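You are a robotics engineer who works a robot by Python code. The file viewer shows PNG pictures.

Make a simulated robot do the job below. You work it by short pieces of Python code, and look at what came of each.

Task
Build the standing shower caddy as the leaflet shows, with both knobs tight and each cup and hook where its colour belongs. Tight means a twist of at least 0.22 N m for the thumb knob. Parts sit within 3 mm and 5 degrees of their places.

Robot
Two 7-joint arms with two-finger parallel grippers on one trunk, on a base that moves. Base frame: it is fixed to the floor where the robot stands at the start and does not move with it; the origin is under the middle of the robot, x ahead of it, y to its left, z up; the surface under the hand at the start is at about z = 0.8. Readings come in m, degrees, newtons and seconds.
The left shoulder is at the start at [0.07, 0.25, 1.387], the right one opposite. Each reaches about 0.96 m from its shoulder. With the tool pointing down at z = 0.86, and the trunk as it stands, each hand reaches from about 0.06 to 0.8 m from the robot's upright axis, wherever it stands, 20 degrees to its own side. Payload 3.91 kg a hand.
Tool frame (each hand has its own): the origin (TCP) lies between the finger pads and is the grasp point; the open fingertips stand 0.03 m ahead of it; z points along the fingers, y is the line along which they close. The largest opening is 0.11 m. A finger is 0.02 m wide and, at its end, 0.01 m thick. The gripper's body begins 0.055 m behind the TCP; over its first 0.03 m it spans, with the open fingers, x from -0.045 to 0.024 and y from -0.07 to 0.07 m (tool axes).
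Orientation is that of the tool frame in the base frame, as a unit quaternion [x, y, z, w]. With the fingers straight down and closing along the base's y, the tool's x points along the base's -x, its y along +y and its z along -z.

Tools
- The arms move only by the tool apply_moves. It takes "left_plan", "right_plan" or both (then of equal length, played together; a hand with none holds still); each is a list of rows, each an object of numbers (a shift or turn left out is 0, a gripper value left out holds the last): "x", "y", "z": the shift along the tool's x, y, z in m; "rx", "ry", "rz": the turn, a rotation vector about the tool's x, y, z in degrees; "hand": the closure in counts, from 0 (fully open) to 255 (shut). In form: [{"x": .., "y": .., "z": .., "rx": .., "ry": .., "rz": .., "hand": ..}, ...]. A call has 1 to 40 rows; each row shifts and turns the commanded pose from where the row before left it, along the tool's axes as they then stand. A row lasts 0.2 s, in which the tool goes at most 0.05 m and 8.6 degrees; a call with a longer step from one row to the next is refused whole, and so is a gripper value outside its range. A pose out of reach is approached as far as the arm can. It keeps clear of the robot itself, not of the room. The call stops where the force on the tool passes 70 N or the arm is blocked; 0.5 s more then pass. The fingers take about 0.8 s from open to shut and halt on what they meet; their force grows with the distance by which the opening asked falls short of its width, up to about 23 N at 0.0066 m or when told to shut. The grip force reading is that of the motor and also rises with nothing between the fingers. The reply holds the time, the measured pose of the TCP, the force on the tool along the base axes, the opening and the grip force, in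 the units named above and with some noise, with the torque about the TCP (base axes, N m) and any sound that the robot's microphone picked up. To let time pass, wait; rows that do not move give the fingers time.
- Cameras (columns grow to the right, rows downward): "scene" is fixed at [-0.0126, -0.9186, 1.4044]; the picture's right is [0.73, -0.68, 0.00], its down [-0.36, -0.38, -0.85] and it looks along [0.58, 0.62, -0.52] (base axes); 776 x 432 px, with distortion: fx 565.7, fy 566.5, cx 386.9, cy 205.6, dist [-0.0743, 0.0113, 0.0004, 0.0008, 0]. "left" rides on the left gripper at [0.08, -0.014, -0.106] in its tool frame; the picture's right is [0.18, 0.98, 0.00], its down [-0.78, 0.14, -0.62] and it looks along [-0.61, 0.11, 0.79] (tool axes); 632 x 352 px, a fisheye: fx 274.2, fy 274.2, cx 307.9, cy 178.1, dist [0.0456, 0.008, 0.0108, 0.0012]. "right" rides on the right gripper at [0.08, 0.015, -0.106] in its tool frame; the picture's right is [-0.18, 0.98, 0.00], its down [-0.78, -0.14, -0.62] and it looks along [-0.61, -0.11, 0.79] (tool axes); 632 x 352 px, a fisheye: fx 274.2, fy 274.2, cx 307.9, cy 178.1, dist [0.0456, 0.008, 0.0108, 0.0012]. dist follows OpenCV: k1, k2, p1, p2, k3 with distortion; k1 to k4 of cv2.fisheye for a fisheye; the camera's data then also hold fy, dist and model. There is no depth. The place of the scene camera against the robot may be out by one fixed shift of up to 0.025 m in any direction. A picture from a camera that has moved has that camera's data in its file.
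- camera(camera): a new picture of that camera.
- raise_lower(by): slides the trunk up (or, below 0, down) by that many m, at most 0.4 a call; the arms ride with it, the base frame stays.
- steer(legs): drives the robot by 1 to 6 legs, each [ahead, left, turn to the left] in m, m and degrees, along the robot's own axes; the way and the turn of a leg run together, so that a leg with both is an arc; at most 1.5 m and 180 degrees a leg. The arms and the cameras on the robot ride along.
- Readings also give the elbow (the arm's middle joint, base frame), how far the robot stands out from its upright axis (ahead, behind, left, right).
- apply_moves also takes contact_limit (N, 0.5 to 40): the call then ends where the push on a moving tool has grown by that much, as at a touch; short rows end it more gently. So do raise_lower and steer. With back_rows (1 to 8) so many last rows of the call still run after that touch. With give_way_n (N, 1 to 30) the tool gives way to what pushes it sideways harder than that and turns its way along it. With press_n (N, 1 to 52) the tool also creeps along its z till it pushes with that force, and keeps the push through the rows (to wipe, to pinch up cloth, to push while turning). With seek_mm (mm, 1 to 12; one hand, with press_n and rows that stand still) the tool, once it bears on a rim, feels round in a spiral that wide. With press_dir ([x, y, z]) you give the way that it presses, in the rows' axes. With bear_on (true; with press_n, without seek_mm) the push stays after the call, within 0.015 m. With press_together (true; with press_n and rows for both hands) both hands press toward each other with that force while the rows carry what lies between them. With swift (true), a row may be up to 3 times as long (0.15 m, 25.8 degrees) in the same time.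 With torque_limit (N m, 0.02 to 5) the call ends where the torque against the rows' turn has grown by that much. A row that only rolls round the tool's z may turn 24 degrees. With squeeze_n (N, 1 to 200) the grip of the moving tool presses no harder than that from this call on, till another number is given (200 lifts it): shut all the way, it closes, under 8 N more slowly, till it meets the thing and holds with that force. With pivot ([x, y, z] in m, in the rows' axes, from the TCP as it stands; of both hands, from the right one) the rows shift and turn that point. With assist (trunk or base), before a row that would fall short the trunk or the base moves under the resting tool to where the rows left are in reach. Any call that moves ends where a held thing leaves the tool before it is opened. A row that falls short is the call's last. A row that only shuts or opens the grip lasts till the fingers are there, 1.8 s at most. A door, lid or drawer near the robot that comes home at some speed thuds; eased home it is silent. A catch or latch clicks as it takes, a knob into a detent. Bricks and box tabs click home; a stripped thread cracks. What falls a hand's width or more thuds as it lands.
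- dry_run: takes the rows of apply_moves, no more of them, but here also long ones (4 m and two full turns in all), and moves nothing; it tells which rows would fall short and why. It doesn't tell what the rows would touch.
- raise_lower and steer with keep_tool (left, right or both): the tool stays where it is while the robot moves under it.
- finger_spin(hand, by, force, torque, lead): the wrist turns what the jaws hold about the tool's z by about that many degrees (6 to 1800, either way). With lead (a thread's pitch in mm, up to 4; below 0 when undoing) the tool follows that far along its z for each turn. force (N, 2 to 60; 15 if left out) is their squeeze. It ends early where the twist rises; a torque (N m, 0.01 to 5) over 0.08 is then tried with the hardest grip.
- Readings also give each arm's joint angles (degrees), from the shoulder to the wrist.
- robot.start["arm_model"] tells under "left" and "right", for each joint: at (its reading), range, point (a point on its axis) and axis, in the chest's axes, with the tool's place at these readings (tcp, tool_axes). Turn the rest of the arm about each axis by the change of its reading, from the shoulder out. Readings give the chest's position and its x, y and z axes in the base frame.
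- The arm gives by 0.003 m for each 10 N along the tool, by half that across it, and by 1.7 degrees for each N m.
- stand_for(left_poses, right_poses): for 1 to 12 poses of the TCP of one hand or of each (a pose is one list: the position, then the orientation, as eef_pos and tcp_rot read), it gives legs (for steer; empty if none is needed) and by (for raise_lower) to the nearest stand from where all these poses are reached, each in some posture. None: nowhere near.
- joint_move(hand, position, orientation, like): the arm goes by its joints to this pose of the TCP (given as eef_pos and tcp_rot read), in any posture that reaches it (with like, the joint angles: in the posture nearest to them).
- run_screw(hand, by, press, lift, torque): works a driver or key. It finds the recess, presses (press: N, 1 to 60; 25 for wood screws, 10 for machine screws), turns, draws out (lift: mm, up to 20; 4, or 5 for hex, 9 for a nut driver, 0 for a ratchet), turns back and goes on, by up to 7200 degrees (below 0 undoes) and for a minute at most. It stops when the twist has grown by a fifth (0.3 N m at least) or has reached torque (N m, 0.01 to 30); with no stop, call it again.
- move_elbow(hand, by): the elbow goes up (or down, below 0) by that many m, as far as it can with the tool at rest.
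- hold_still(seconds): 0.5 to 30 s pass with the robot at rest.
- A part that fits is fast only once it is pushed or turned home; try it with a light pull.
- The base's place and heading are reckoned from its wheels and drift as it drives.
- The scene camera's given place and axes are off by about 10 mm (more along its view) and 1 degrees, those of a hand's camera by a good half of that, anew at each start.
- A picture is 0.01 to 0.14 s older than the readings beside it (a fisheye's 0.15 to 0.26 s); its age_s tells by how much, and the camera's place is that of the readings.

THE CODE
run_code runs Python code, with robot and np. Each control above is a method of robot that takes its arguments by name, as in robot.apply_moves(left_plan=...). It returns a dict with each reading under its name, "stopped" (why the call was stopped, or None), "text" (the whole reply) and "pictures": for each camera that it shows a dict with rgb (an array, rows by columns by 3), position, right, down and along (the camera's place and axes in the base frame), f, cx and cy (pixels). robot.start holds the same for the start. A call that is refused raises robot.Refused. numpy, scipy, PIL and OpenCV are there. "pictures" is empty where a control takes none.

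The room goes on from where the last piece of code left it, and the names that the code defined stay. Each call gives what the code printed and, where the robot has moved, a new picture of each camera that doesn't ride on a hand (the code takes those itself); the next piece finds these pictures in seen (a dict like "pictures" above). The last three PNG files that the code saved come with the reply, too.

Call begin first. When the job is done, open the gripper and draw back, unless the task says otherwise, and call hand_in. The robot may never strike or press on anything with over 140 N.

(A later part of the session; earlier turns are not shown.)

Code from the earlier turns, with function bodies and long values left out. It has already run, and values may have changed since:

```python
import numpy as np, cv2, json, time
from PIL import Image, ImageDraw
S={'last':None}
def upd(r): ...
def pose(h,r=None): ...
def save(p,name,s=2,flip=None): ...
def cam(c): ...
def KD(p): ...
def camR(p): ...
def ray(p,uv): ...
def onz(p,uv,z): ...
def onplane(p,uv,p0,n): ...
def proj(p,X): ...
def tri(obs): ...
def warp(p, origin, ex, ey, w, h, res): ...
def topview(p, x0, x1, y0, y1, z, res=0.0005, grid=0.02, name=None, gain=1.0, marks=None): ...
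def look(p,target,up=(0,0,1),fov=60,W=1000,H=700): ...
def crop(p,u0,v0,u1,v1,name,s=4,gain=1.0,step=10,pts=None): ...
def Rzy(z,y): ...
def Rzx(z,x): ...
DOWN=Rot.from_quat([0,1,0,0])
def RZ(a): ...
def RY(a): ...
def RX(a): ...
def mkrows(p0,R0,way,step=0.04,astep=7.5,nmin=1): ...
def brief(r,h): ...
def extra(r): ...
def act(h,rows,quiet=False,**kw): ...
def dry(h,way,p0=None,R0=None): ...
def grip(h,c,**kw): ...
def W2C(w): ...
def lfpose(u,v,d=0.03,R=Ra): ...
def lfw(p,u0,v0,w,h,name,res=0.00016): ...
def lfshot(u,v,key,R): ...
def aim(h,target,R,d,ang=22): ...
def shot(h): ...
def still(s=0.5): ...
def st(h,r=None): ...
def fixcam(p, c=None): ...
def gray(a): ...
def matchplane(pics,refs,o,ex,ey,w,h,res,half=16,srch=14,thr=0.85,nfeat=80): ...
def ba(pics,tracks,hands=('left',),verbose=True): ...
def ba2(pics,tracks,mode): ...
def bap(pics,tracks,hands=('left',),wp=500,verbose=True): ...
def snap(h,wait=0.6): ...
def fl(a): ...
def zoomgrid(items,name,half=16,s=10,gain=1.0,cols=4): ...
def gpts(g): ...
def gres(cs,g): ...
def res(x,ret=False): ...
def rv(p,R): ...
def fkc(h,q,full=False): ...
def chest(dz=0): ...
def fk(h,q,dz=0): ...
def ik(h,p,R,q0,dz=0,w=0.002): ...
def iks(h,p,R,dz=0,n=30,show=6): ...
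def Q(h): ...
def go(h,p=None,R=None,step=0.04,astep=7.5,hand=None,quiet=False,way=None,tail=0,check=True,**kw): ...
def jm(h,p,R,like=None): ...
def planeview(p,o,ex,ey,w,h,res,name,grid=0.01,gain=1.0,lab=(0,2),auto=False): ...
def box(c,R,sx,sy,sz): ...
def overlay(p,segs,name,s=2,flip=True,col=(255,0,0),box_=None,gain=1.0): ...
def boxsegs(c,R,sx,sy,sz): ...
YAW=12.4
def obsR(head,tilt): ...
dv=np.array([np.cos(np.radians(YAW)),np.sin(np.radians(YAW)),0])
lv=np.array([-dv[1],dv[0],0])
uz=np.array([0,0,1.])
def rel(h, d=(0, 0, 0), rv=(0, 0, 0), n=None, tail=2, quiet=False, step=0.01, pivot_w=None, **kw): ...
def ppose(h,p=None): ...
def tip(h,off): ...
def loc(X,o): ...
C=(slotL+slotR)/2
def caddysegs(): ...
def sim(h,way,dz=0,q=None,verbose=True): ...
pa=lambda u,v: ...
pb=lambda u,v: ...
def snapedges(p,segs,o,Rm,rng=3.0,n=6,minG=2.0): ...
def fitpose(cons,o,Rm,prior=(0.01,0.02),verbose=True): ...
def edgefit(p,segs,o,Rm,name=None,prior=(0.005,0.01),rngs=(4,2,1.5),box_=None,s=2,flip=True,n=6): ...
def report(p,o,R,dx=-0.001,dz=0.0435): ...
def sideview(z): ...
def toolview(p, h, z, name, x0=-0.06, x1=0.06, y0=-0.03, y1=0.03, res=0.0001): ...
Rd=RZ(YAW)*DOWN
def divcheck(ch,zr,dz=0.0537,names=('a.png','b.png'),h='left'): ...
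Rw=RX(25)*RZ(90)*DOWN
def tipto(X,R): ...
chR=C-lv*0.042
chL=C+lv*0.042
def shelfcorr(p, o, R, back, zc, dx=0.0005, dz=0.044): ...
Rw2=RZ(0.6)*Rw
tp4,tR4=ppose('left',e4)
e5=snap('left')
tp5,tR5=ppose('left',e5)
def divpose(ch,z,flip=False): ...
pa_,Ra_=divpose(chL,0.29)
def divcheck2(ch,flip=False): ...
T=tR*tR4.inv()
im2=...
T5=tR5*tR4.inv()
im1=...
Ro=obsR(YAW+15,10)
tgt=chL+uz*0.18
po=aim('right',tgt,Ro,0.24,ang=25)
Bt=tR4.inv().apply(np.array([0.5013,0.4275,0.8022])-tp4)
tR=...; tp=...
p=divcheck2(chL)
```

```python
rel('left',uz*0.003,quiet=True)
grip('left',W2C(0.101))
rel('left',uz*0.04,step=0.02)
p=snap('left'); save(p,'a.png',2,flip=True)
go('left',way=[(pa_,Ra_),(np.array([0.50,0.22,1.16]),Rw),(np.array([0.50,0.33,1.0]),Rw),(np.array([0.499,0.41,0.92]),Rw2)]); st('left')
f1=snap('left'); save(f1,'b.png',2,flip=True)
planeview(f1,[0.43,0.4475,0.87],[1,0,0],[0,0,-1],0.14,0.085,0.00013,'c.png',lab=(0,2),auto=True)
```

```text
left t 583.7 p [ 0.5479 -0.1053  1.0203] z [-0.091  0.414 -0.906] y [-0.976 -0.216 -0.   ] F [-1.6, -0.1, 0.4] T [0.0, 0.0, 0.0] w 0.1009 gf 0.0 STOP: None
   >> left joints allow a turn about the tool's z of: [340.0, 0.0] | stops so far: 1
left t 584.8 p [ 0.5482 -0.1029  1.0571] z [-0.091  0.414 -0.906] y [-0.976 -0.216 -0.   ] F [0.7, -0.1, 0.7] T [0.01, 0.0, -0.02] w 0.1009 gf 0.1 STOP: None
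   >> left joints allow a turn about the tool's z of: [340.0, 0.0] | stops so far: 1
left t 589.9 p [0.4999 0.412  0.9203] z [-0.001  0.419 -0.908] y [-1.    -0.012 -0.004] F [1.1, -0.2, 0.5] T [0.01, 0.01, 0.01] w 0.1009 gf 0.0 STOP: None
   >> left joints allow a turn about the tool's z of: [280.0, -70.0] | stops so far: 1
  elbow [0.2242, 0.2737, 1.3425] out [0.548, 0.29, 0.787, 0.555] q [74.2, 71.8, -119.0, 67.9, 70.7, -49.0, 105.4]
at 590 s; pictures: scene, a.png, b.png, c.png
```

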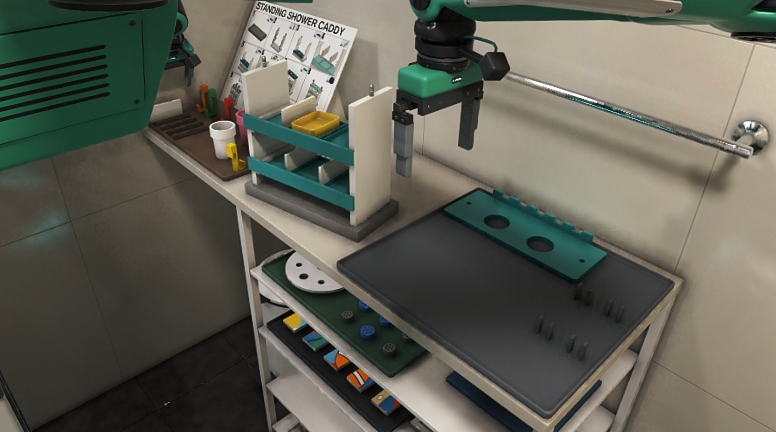

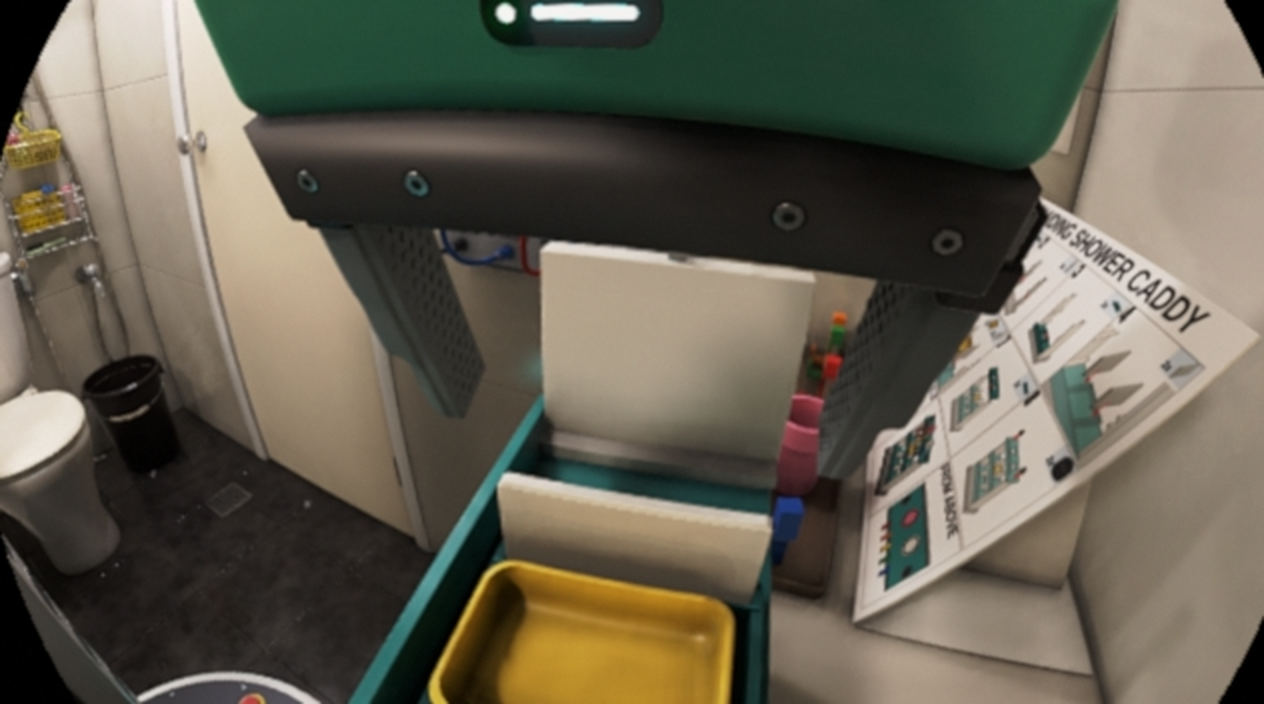

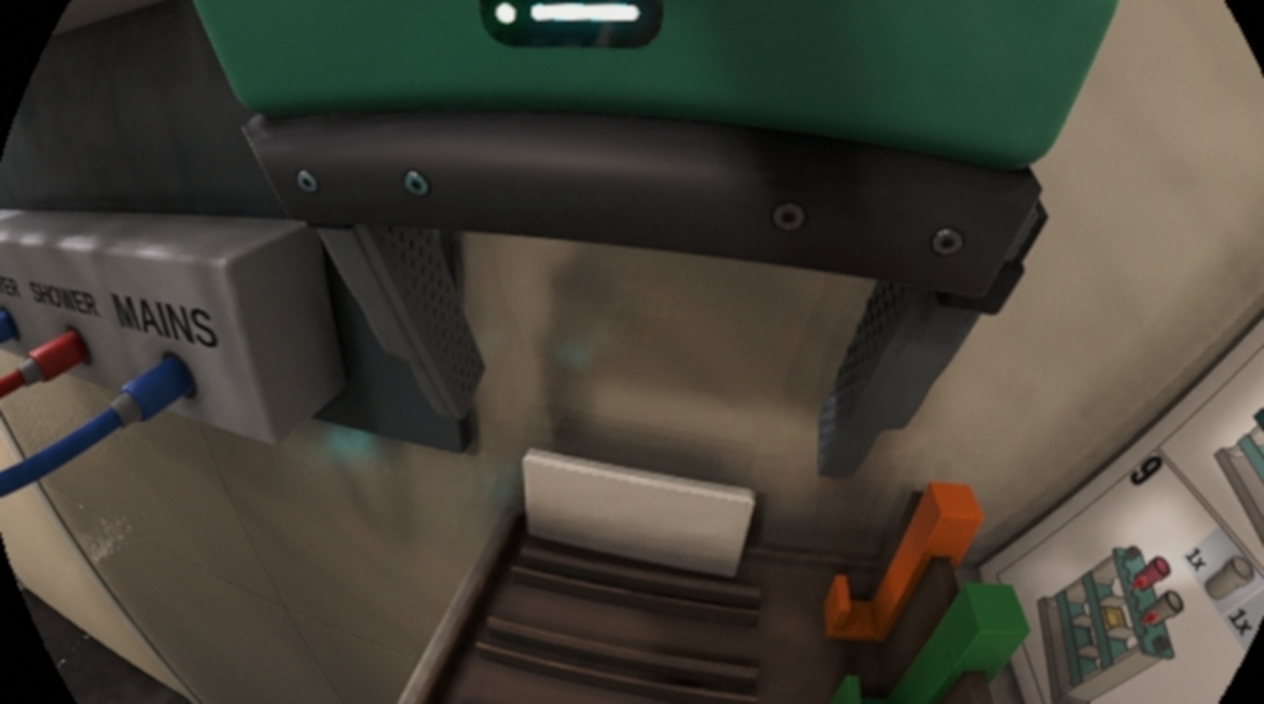

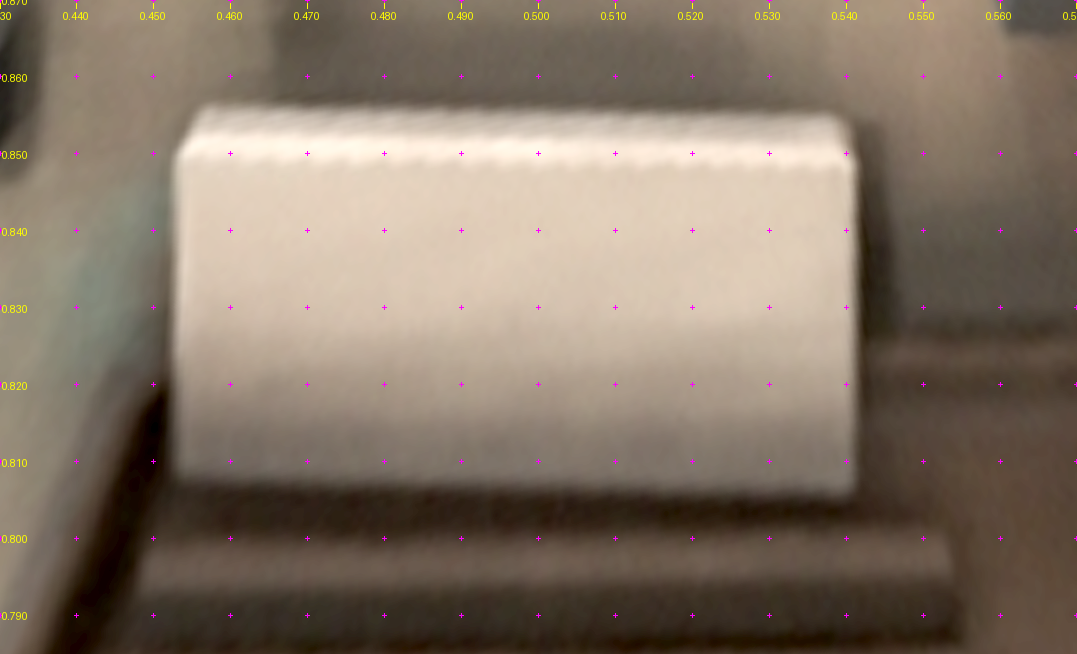

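```python
Rw3=RZ(-0.9)*Rw
go('left',[0.4973,0.436,0.893],Rw3,contact_limit=3,tail=2)
print(ppose('left')[0])
go('left',[0.4973,0.4405,0.8605],Rw3,contact_limit=3,tail=2)
f2=snap('left'); save(f2,'a.png',2,flip=True); print(ppose('left',f2)[0]); st('left')
planeview(f2,[0.43,0.4475,0.87],[1,0,0],[0,0,-1],0.14,0.085,0.00013,'b.png',lab=(0,2),auto=True)
```

```text
left t 593.1 p [0.4976 0.4328 0.8941] z [ 0.001  0.424 -0.906] y [-1.     0.012  0.004] F [0.5, 0.0, -0.4] T [-0.02, 0.01, -0.02] w 0.1009 gf 0.0 STOP: None
   >> left joints allow a turn about the tool's z of: [270.0, -70.0] | stops so far: 1
[0.4979 0.4337 0.8947]
left t 595.0 p [0.4968 0.4423 0.8619] z [ 0.01   0.415 -0.91 ] y [-1.     0.021 -0.001] F [0.5, -1.2, -0.3] T [-0.04, 0.0, 0.04] w 0.1009 gf 0.1 STOP: None
   >> left joints allow a turn about the tool's z of: [270.0, -70.0] | stops so far: 1
[0.4974 0.443  0.8605]
  elbow [0.256, 0.2519, 1.3] out [0.548, 0.29, 0.818, 0.555] q [63.3, 64.8, -116.8, 52.5, 79.9, -39.7, 96.0]
at 596 s; pictures: scene, a.png, b.png
```

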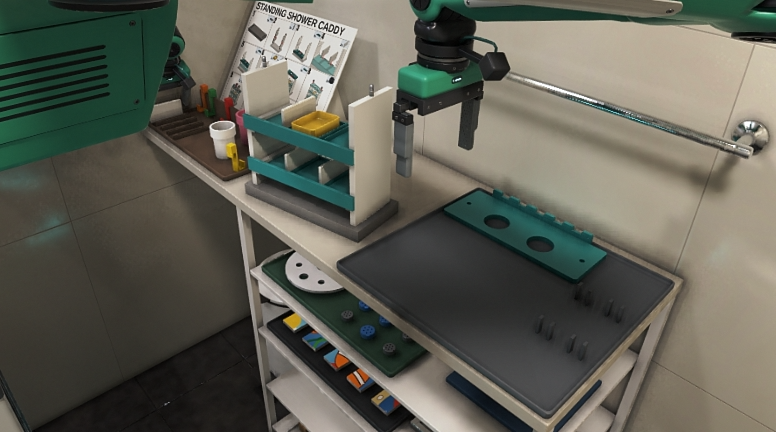

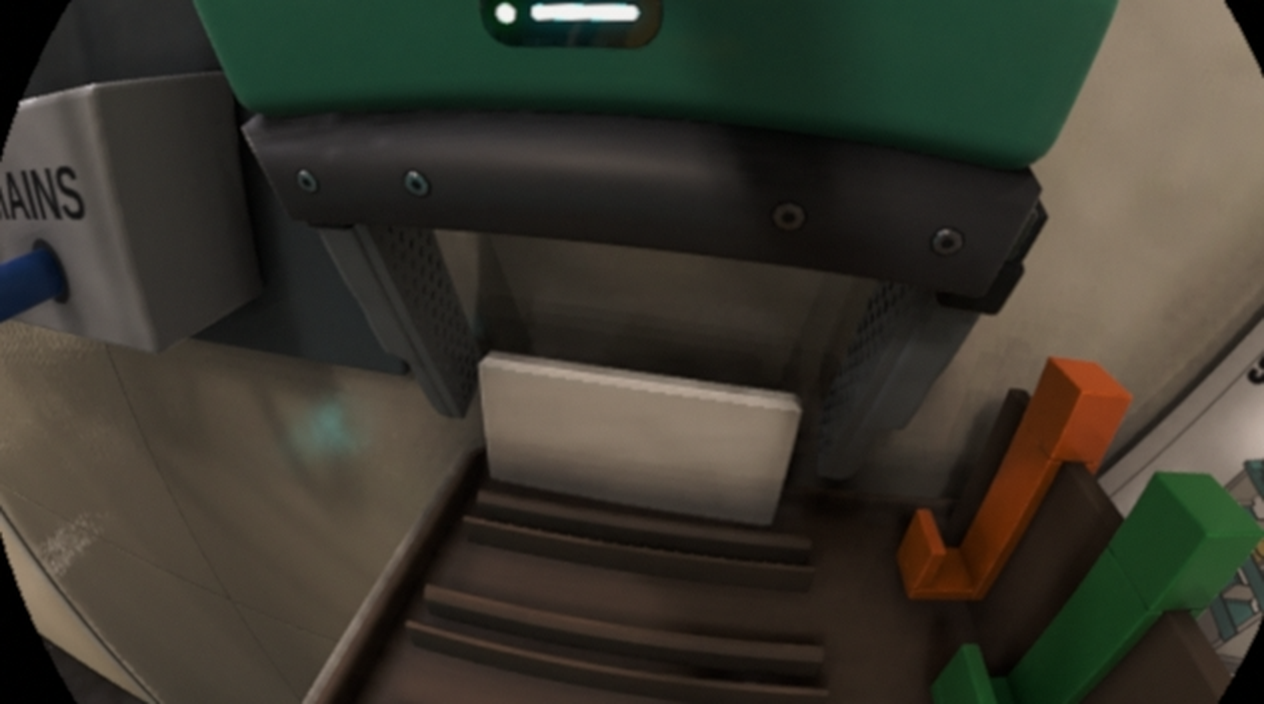

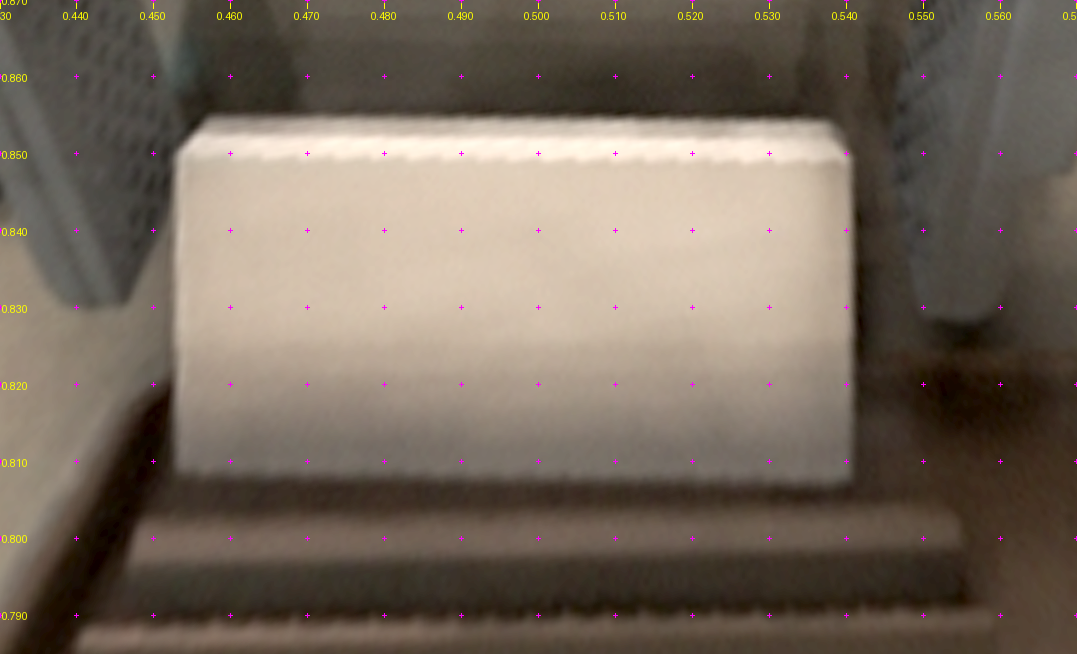

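```python
rel('left',[-0.0005,0,0],quiet=True)
grip('left',255)
e4=snap('left'); tp4,tR4=ppose('left',e4); print(tp4)
O4=np.array([0.43,0.4475,0.87])
def heldview(p):
    tp,tR=ppose('left',p); T=tR*tR4.inv()
    return np.array(planeview(p,tp+T.apply(O4-tp4),T.apply([1,0,0]),T.apply([0,0,-1]),0.14,0.085,0.00013,None,lab=None,auto=True))
rel('left',[0,-0.003,0.03],contact_limit=6)
rel('left',[0,-0.04,0.04],step=0.02)
e5=snap('left')
Image.fromarray(np.vstack([heldview(e4),heldview(e5)])).save('b.png')
```

```text
left t 597.5 p [0.4957 0.443  0.8625] z [ 0.01   0.422 -0.906] y [-1.     0.022 -0.001] F [0.2, 1.0, 2.6] T [0.05, -0.05, 0.04] w 0.087 gf 23.5 STOP: None
   >> left joints allow a turn about the tool's z of: [270.0, -70.0] | stops so far: 1
[0.4959 0.4426 0.86  ]
left t 599.9 p [0.4956 0.4377 0.8897] z [ 0.012  0.418 -0.908] y [-1.     0.024 -0.002] F [0.6, -0.1, 0.8] T [0.01, 0.01, -0.03] w 0.087 gf 22.8 STOP: None
   >> left joints allow a turn about the tool's z of: [270.0, -70.0] | stops so far: 1
left t 601.1 p [0.4943 0.398  0.9292] z [ 0.01   0.417 -0.909] y [-1.     0.023 -0.001] F [0.8, 0.1, -0.1] T [0.0, -0.04, -0.01] w 0.087 gf 22.9 STOP: None
   >> left joints allow a turn about the tool's z of: [280.0, -60.0] | stops so far: 1
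at 602 s; pictures: scene, b.png
```

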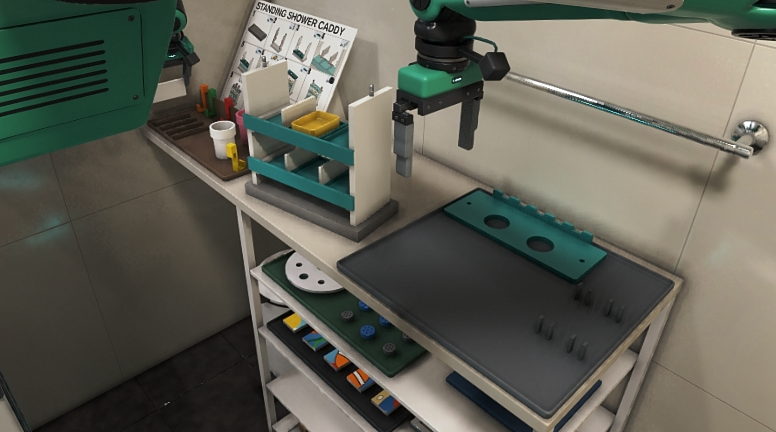

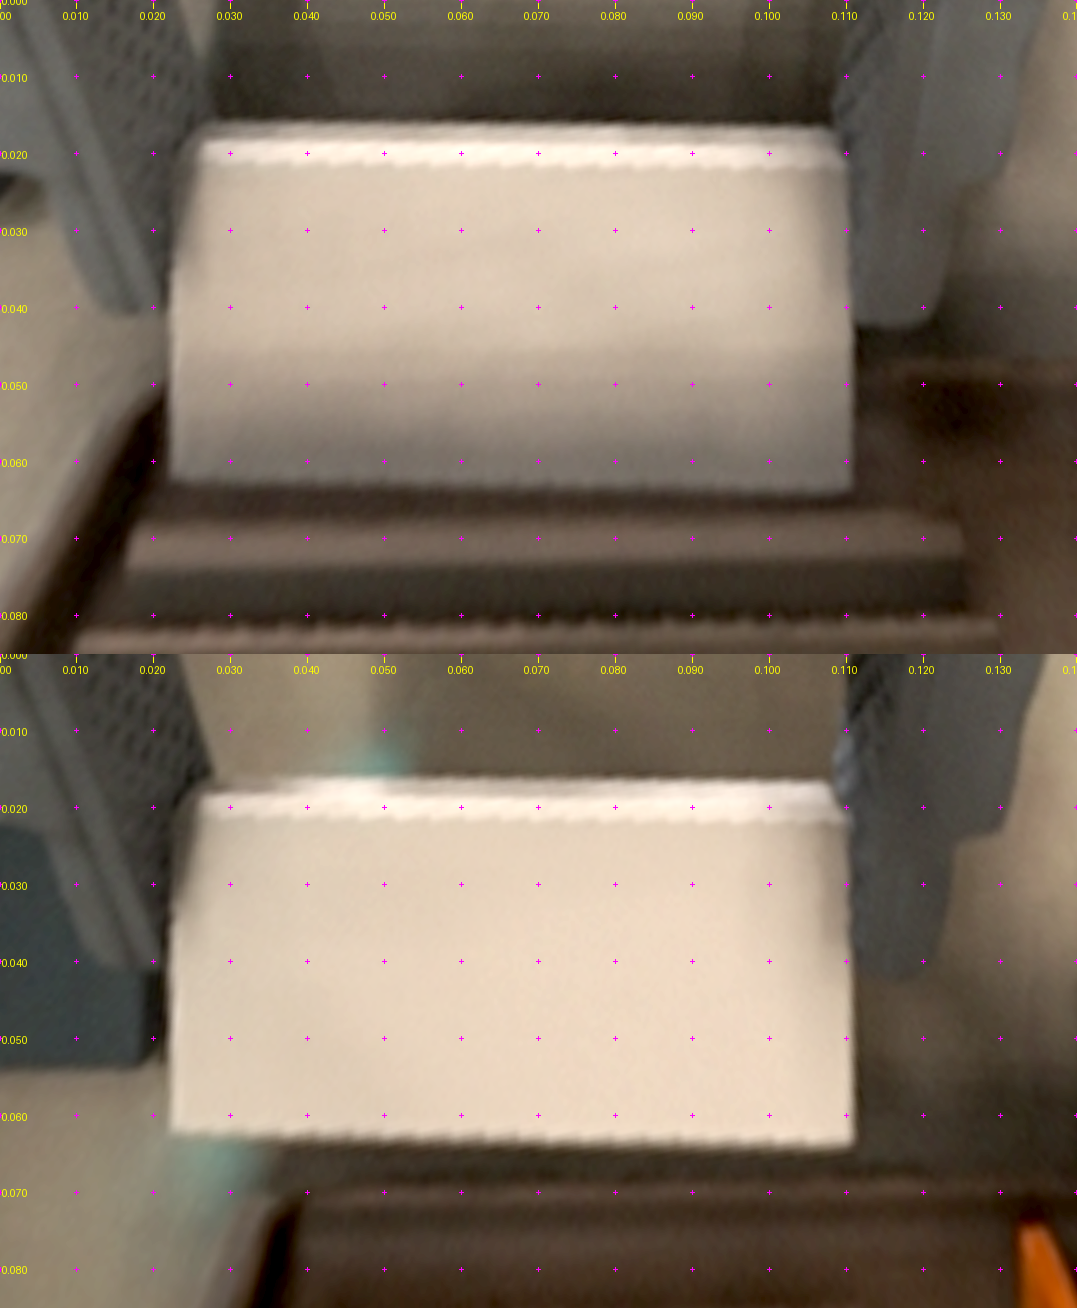

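```python
Bt=tR4.inv().apply(np.array([0.4966,0.450,0.807])-tp4); Dt=tR4.inv()*RZ(-1.0); print(Bt)
pb_,Rb_=divpose(chR,0.29,True)
w3=[(np.array([0.50,0.33,1.0]),Rw),(np.array([0.52,0.22,1.16]),RZ(-30)*Rw),(np.array([0.56,0.02,1.17]),RZ(-100)*Rw),(pb_,Rb_)]
sim('left',w3+[divpose(chR,0.17,True),divpose(chR,0.13,True)])
go('left',way=w3,step=0.025,astep=6); st('left')
go('left',*divpose(chR,0.21,True),contact_limit=5)
p=snap('left')
Image.fromarray(np.vstack([heldview(e5),heldview(p)])).save('b.png'); save(p,'a.png',2,flip=True)
```

```text
[ 0.0155 -0.0004  0.0512]
  q [  81.   78. -113.   88.   62.  -65.  113.] err 0.0 elbow [0.188 0.286 1.369]
  q [  95.   85. -104.  111.   61.  -80.   91.] err 0.0 elbow [0.144 0.295 1.392]
  q [  95.   75. -104.  121.   70.  -62.   41.] err 0.0 elbow [0.21  0.28  1.399]
  q [  92.   54. -101.  113.   97.  -58.  -22.] err 0.0 elbow [0.34  0.211 1.398]
  q [  81.   51. -106.  107.   88.  -47.  -24.] err 0.0 elbow [0.353 0.197 1.348]
  q [  78.   49. -107.  104.   86.  -44.  -25.] err 0.0 elbow [0.357 0.19  1.33 ]
  max elbow y 0.295
left t 610.0 p [ 0.5662 -0.1709  1.1652] z [ 0.084 -0.409 -0.909] y [ 0.977  0.212 -0.005] F [-0.2, 0.3, 0.7] T [-0.05, -0.01, -0.01] w 0.087 gf 23.1 STOP: None
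   >> left joints allow a turn about the tool's z of: [150.0, -190.0] | stops so far: 1
  elbow [0.3391, 0.2098, 1.3981] out [0.605, 0.29, 0.64, 0.556] q [92.7, 54.3, -101.1, 113.4, 97.0, -57.9, -21.8]
left t 613.5 p [ 0.5619 -0.1702  1.0867] z [ 0.087 -0.409 -0.908] y [0.98  0.201 0.004] F [0.1, -0.7, -0.3] T [0.01, 0.01, 0.0] w 0.087 gf 23.2 STOP: None
   >> left joints allow a turn about the tool's z of: [150.0, -190.0] | stops so far: 1
at 614 s; pictures: scene, b.png, a.png
```

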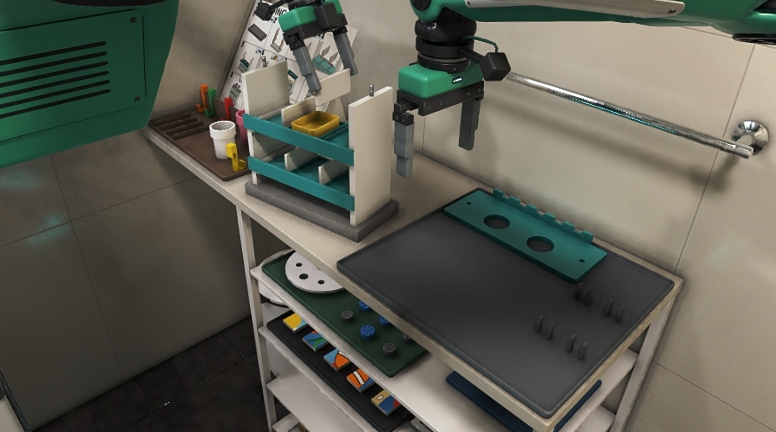

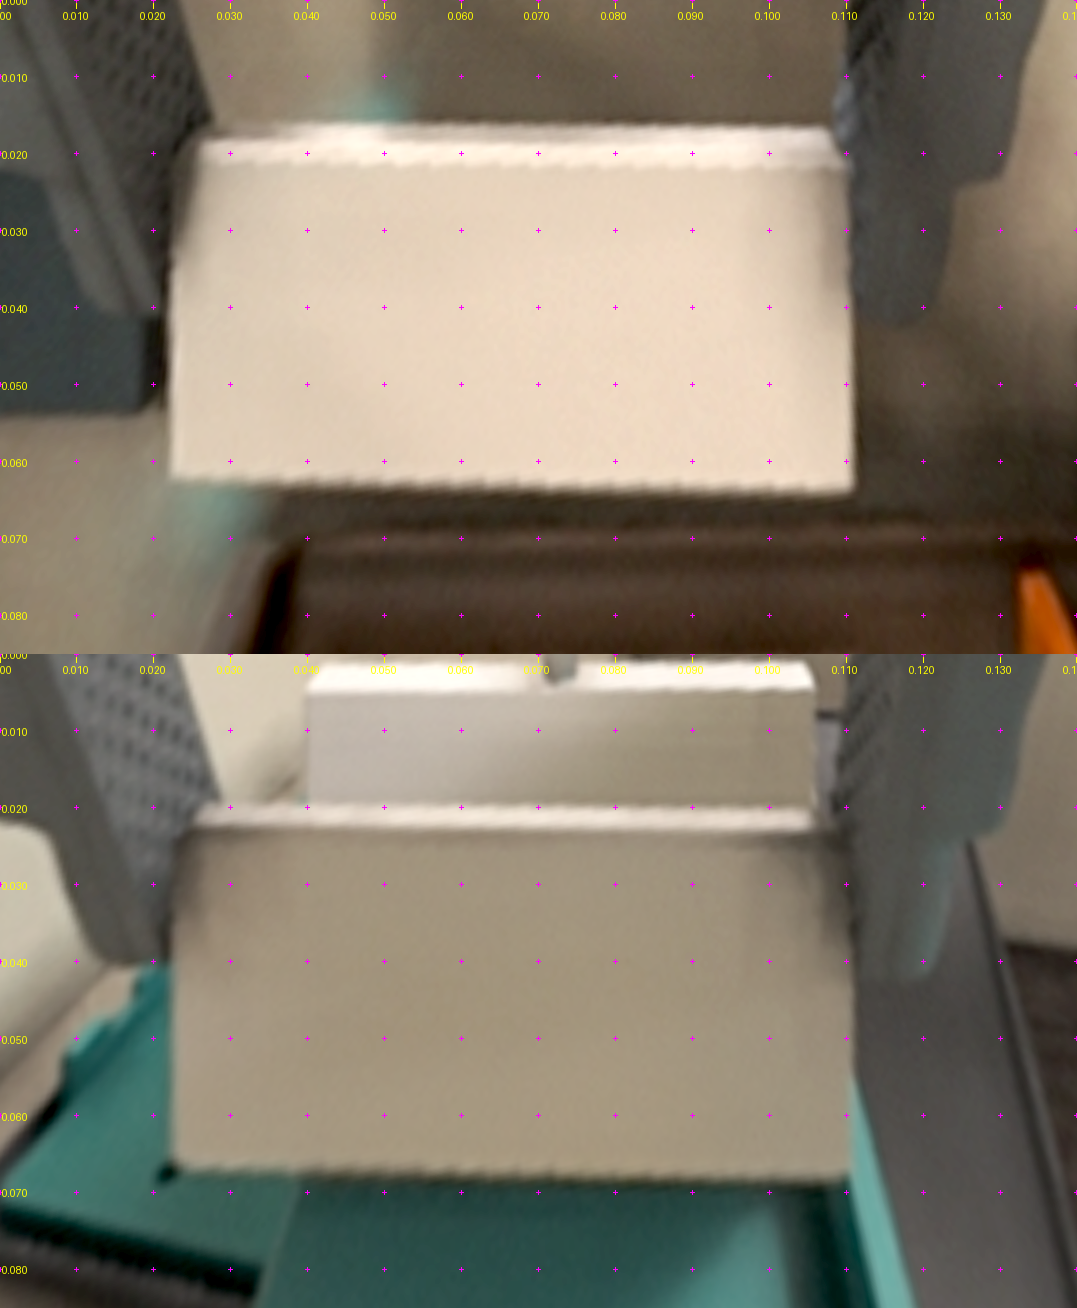

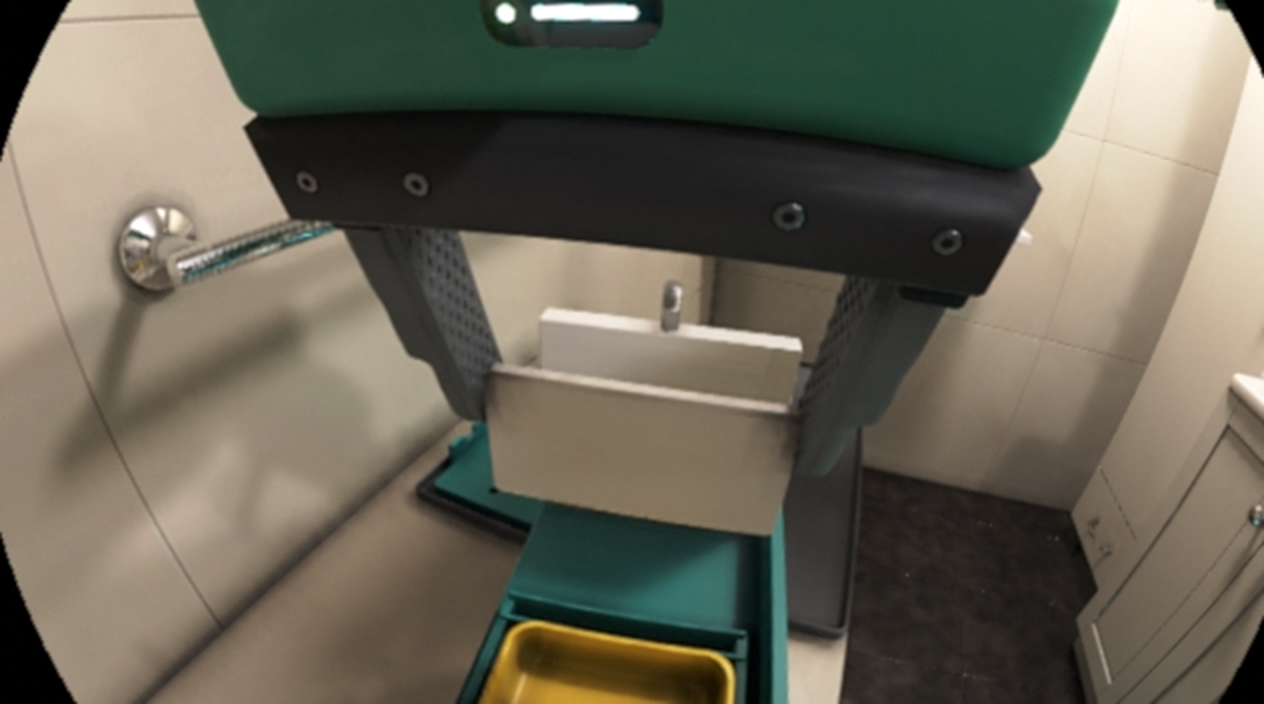

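```python
Bt=tR4.inv().apply(np.array([0.4966,0.450,0.8025])-tp4)
go('left',*divpose(chR,0.160,True),contact_limit=3,tail=2); st('left')
p=divcheck2(chR,True)
```

```text
left t 616.5 p [ 0.5633 -0.1687  1.0429] z [ 0.088 -0.41  -0.908] y [ 0.978  0.21  -0.   ] F [-0.2, -0.6, 0.0] T [0.01, -0.01, 0.02] w 0.087 gf 23.2 STOP: None
   >> left joints allow a turn about the tool's z of: [140.0, -190.0] | stops so far: 1
  elbow [0.3481, 0.1998, 1.3446] out [0.602, 0.29, 0.631, 0.556] q [80.5, 51.6, -105.3, 108.3, 86.5, -47.1, -23.3]
bottom rel channel [  0.1349   0.6788 159.3818] rot err [-0.0216 -0.1476  0.1434]
at 617 s; pictures: scene, a.png, b.png
```

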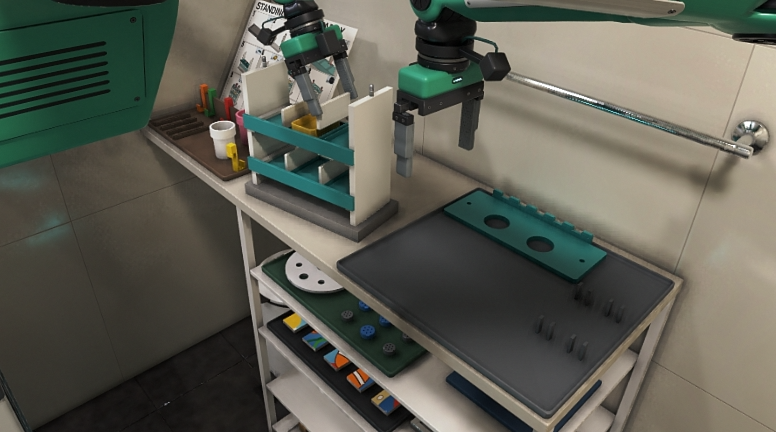

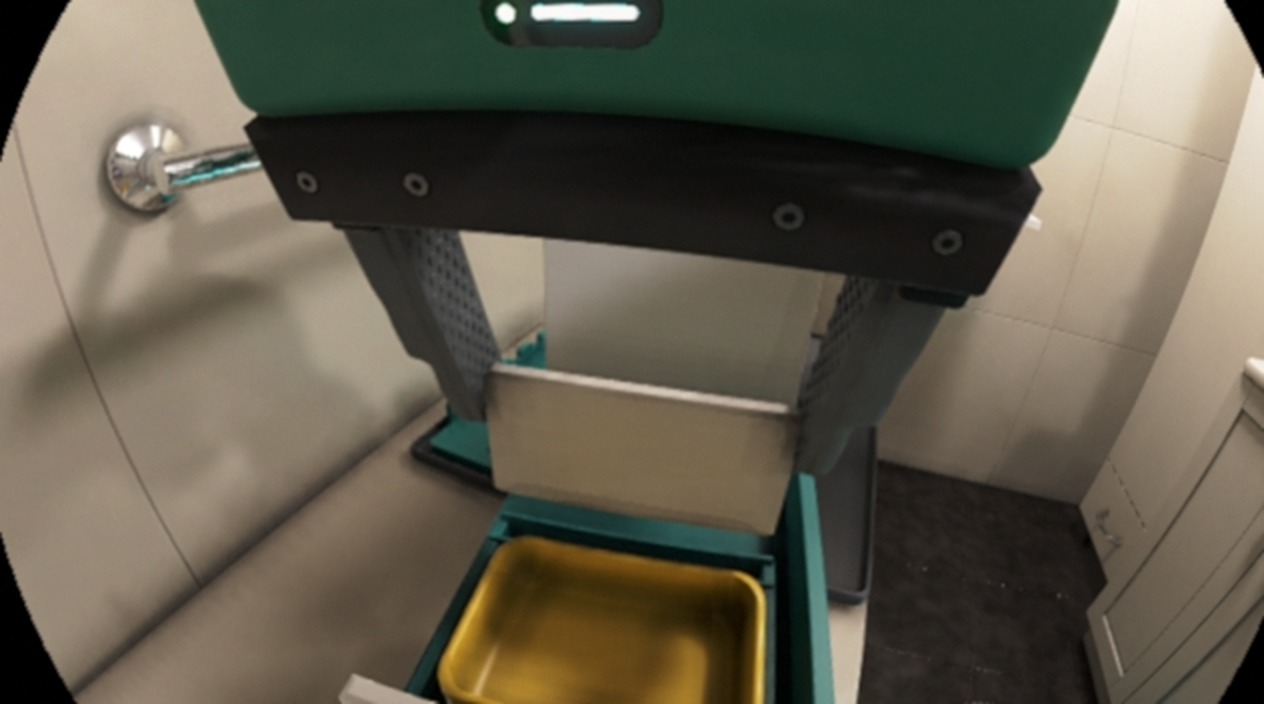

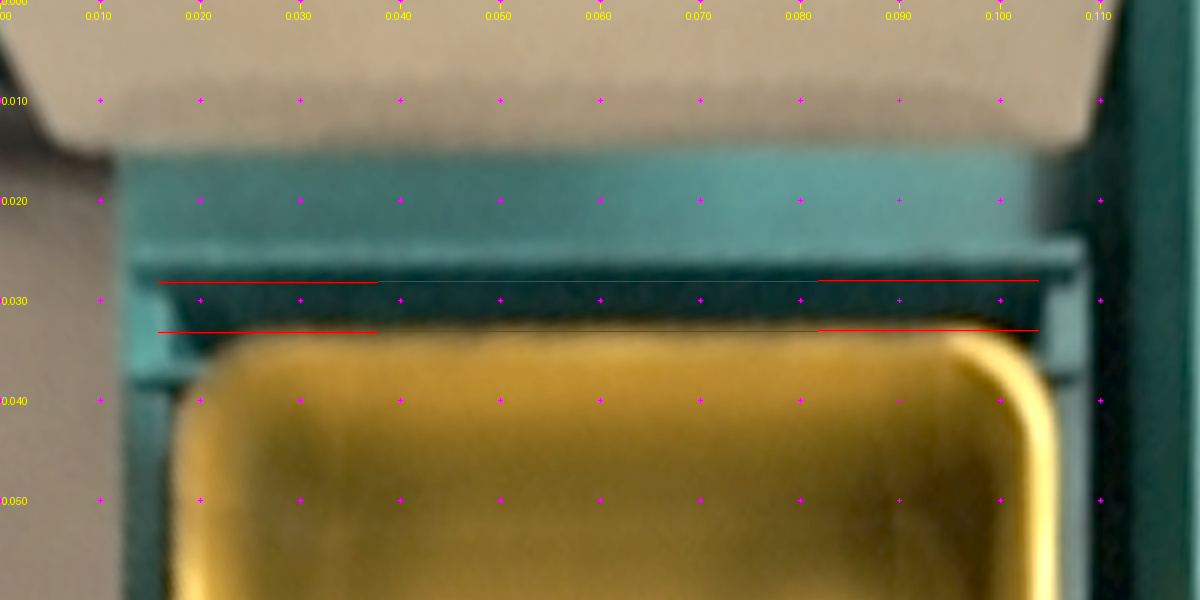

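```python
rel('left',-dv*0.0007+lv*0.0008-uz*0.012,rv=[0,0,0.2],contact_limit=2.5,step=0.004)
rel('left',-uz*0.018,contact_limit=3,step=0.002)
p=divcheck2(chR,True)
```

```text
left t 618.5 p [ 0.5619 -0.1665  1.0309] z [ 0.093 -0.412 -0.906] y [0.976 0.219 0.   ] F [0.4, -0.6, 0.0] T [0.0, 0.02, 0.03] w 0.087 gf 22.9 STOP: None
   >> left joints allow a turn about the tool's z of: [140.0, -190.0] | stops so far: 1
left t 621.3 p [ 0.562  -0.1689  1.0149] z [ 0.086 -0.406 -0.91 ] y [ 0.976  0.219 -0.006] F [1.4, 0.0, -0.1] T [0.01, -0.05, 0.0] w 0.087 gf 22.5 STOP: stopped in row 11 (left hand): the force on the tool changed by as much as was asked; the commanded pose now lies on the row's line, as far along as the tool got
   >> left joints allow a turn about the tool's z of: [140.0, -190.0] | stops so far: 1 | stopped in row 11 (left hand): the force on the tool changed by as much as was asked; the commanded pose now lies on the row's line, as far along as the tool got
bottom rel channel [  0.3278   0.5    134.0604] rot err [0.0371 0.2484 0.6081]
at 622 s; pictures: scene, a.png, b.png
```

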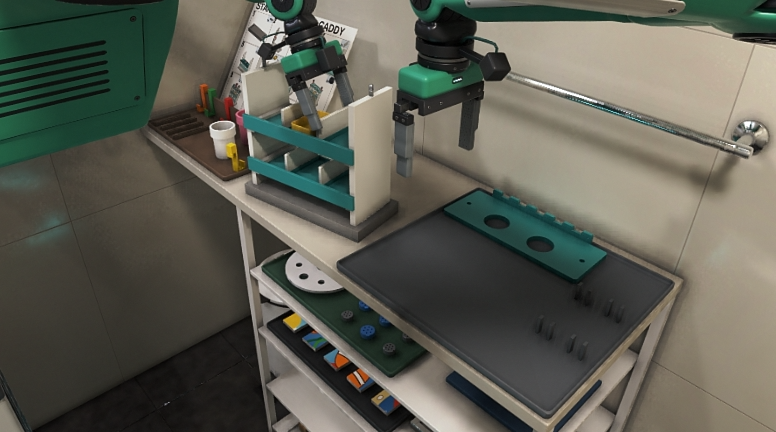

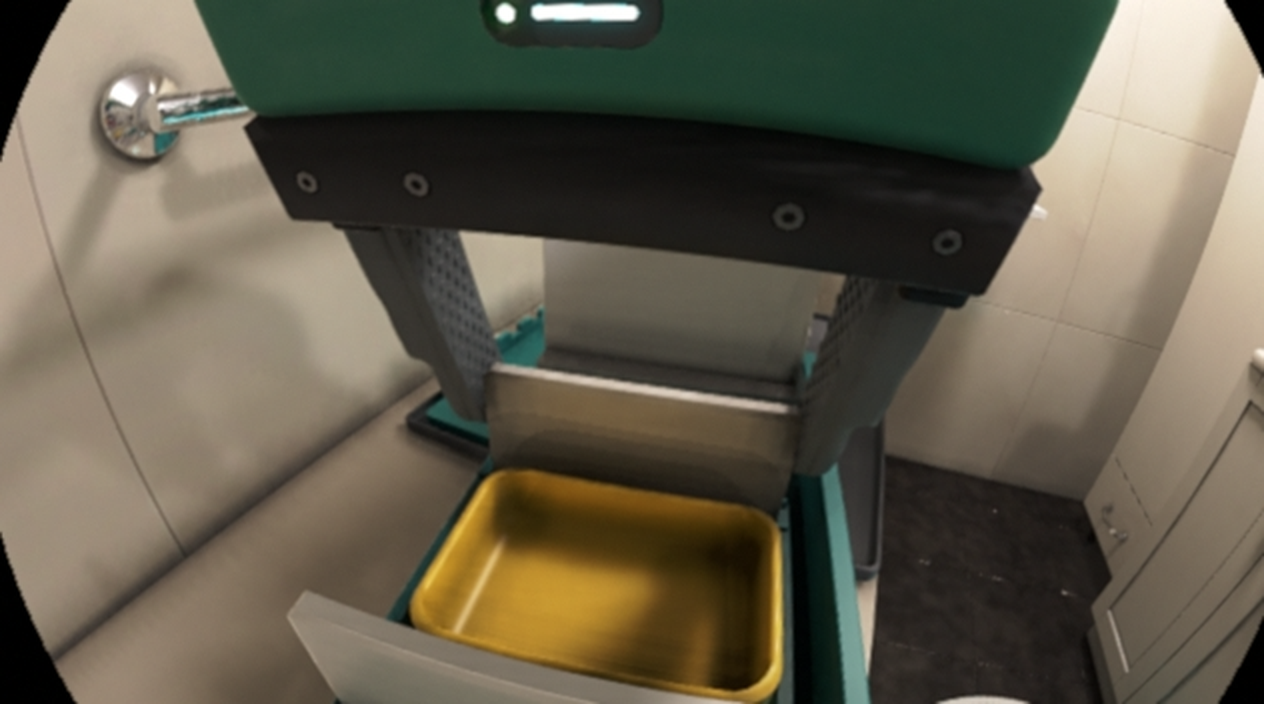

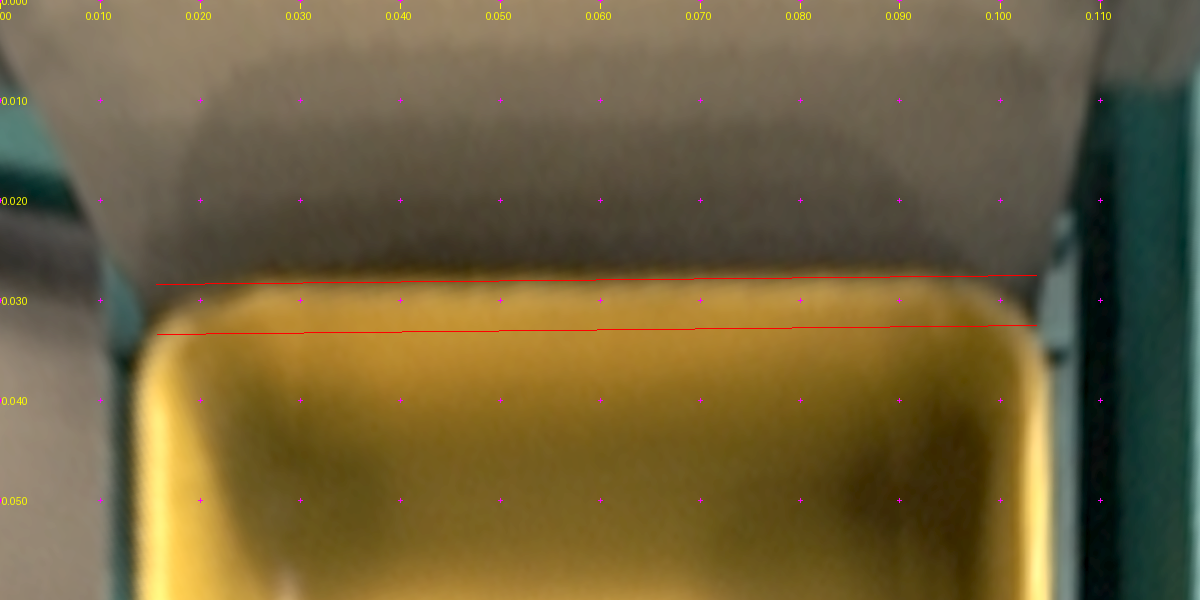

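```python
for i in range(6):
    r=rel('left',-uz*0.001,tail=4,quiet=True); F=np.array(r['left_mean force']); tp,tR=ppose('left')
    print(i,loc(tp+tR.apply(Bt),chR).round(1),(F@np.c_[dv,lv,uz]).round(1),[l for l in r['text'].split('\n') if 'sound' in l or 'click' in l])
    if F[2]>9: break
rel('left',uz*0.003,quiet=True)
grip('left',W2C(0.101))
rel('left',uz*0.04,step=0.02)
go('left',way=[(pb_,Rb_),(C+uz*0.33,RZ(-40)*DOWN),(C+uz*0.30-dv*0.01,Rd)],hand=0); st('left')
p=snap('left'); save(p,'a.png',2,flip=True)
planeview(p,C+uz*0.177+dv*0.07+lv*0.14,-lv,-dv,0.28,0.15,0.0002,'b.png',lab=None,auto=True)
```

```text
0 [  0.5   0.2 134. ] [-0.9  0.2  2.3] []
1 [ -0.    1.2 132.4] [-0.7 -0.3  4.3] []
2 [  0.    1.2 132.4] [-0.7 -0.3  6.8] []
3 [  0.1   1.2 132.3] [-0.7  0.   8.9] []
4 [  0.3   0.7 132.3] [-1.1  0.8 11. ] []
left t 629.5 p [ 0.5635 -0.1689  1.0148] z [ 0.084 -0.408 -0.909] y [ 0.976  0.216 -0.007] F [0.2, 0.4, -0.2] T [0.02, 0.02, 0.0] w 0.101 gf 0.0 STOP: None
   >> left joints allow a turn about the tool's z of: [140.0, -190.0] | stops so far: 1
left t 630.6 p [ 0.5624 -0.1686  1.0562] z [ 0.085 -0.409 -0.909] y [ 0.976  0.217 -0.006] F [0.5, -0.2, 0.4] T [-0.01, 0.01, -0.01] w 0.101 gf 0.0 STOP: None
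   >> left joints allow a turn about the tool's z of: [150.0, -190.0] | stops so far: 1
left t 634.9 p [ 0.5423 -0.1384  1.1225] z [-0.006 -0.001 -1.   ] y [-0.215  0.977  0.001] F [-0.1, 0.4, 0.2] T [0.02, -0.03, 0.03] w 0.1103 gf 0.0 STOP: None
   >> left joints allow a turn about the tool's z of: [250.0, -90.0] | stops so far: 1
  elbow [0.3747, 0.18, 1.4037] out [0.575, 0.29, 0.612, 0.557] q [93.7, 47.9, -106.6, 113.6, 86.7, -76.3, 78.1]
at 636 s; pictures: scene, a.png, b.png
```

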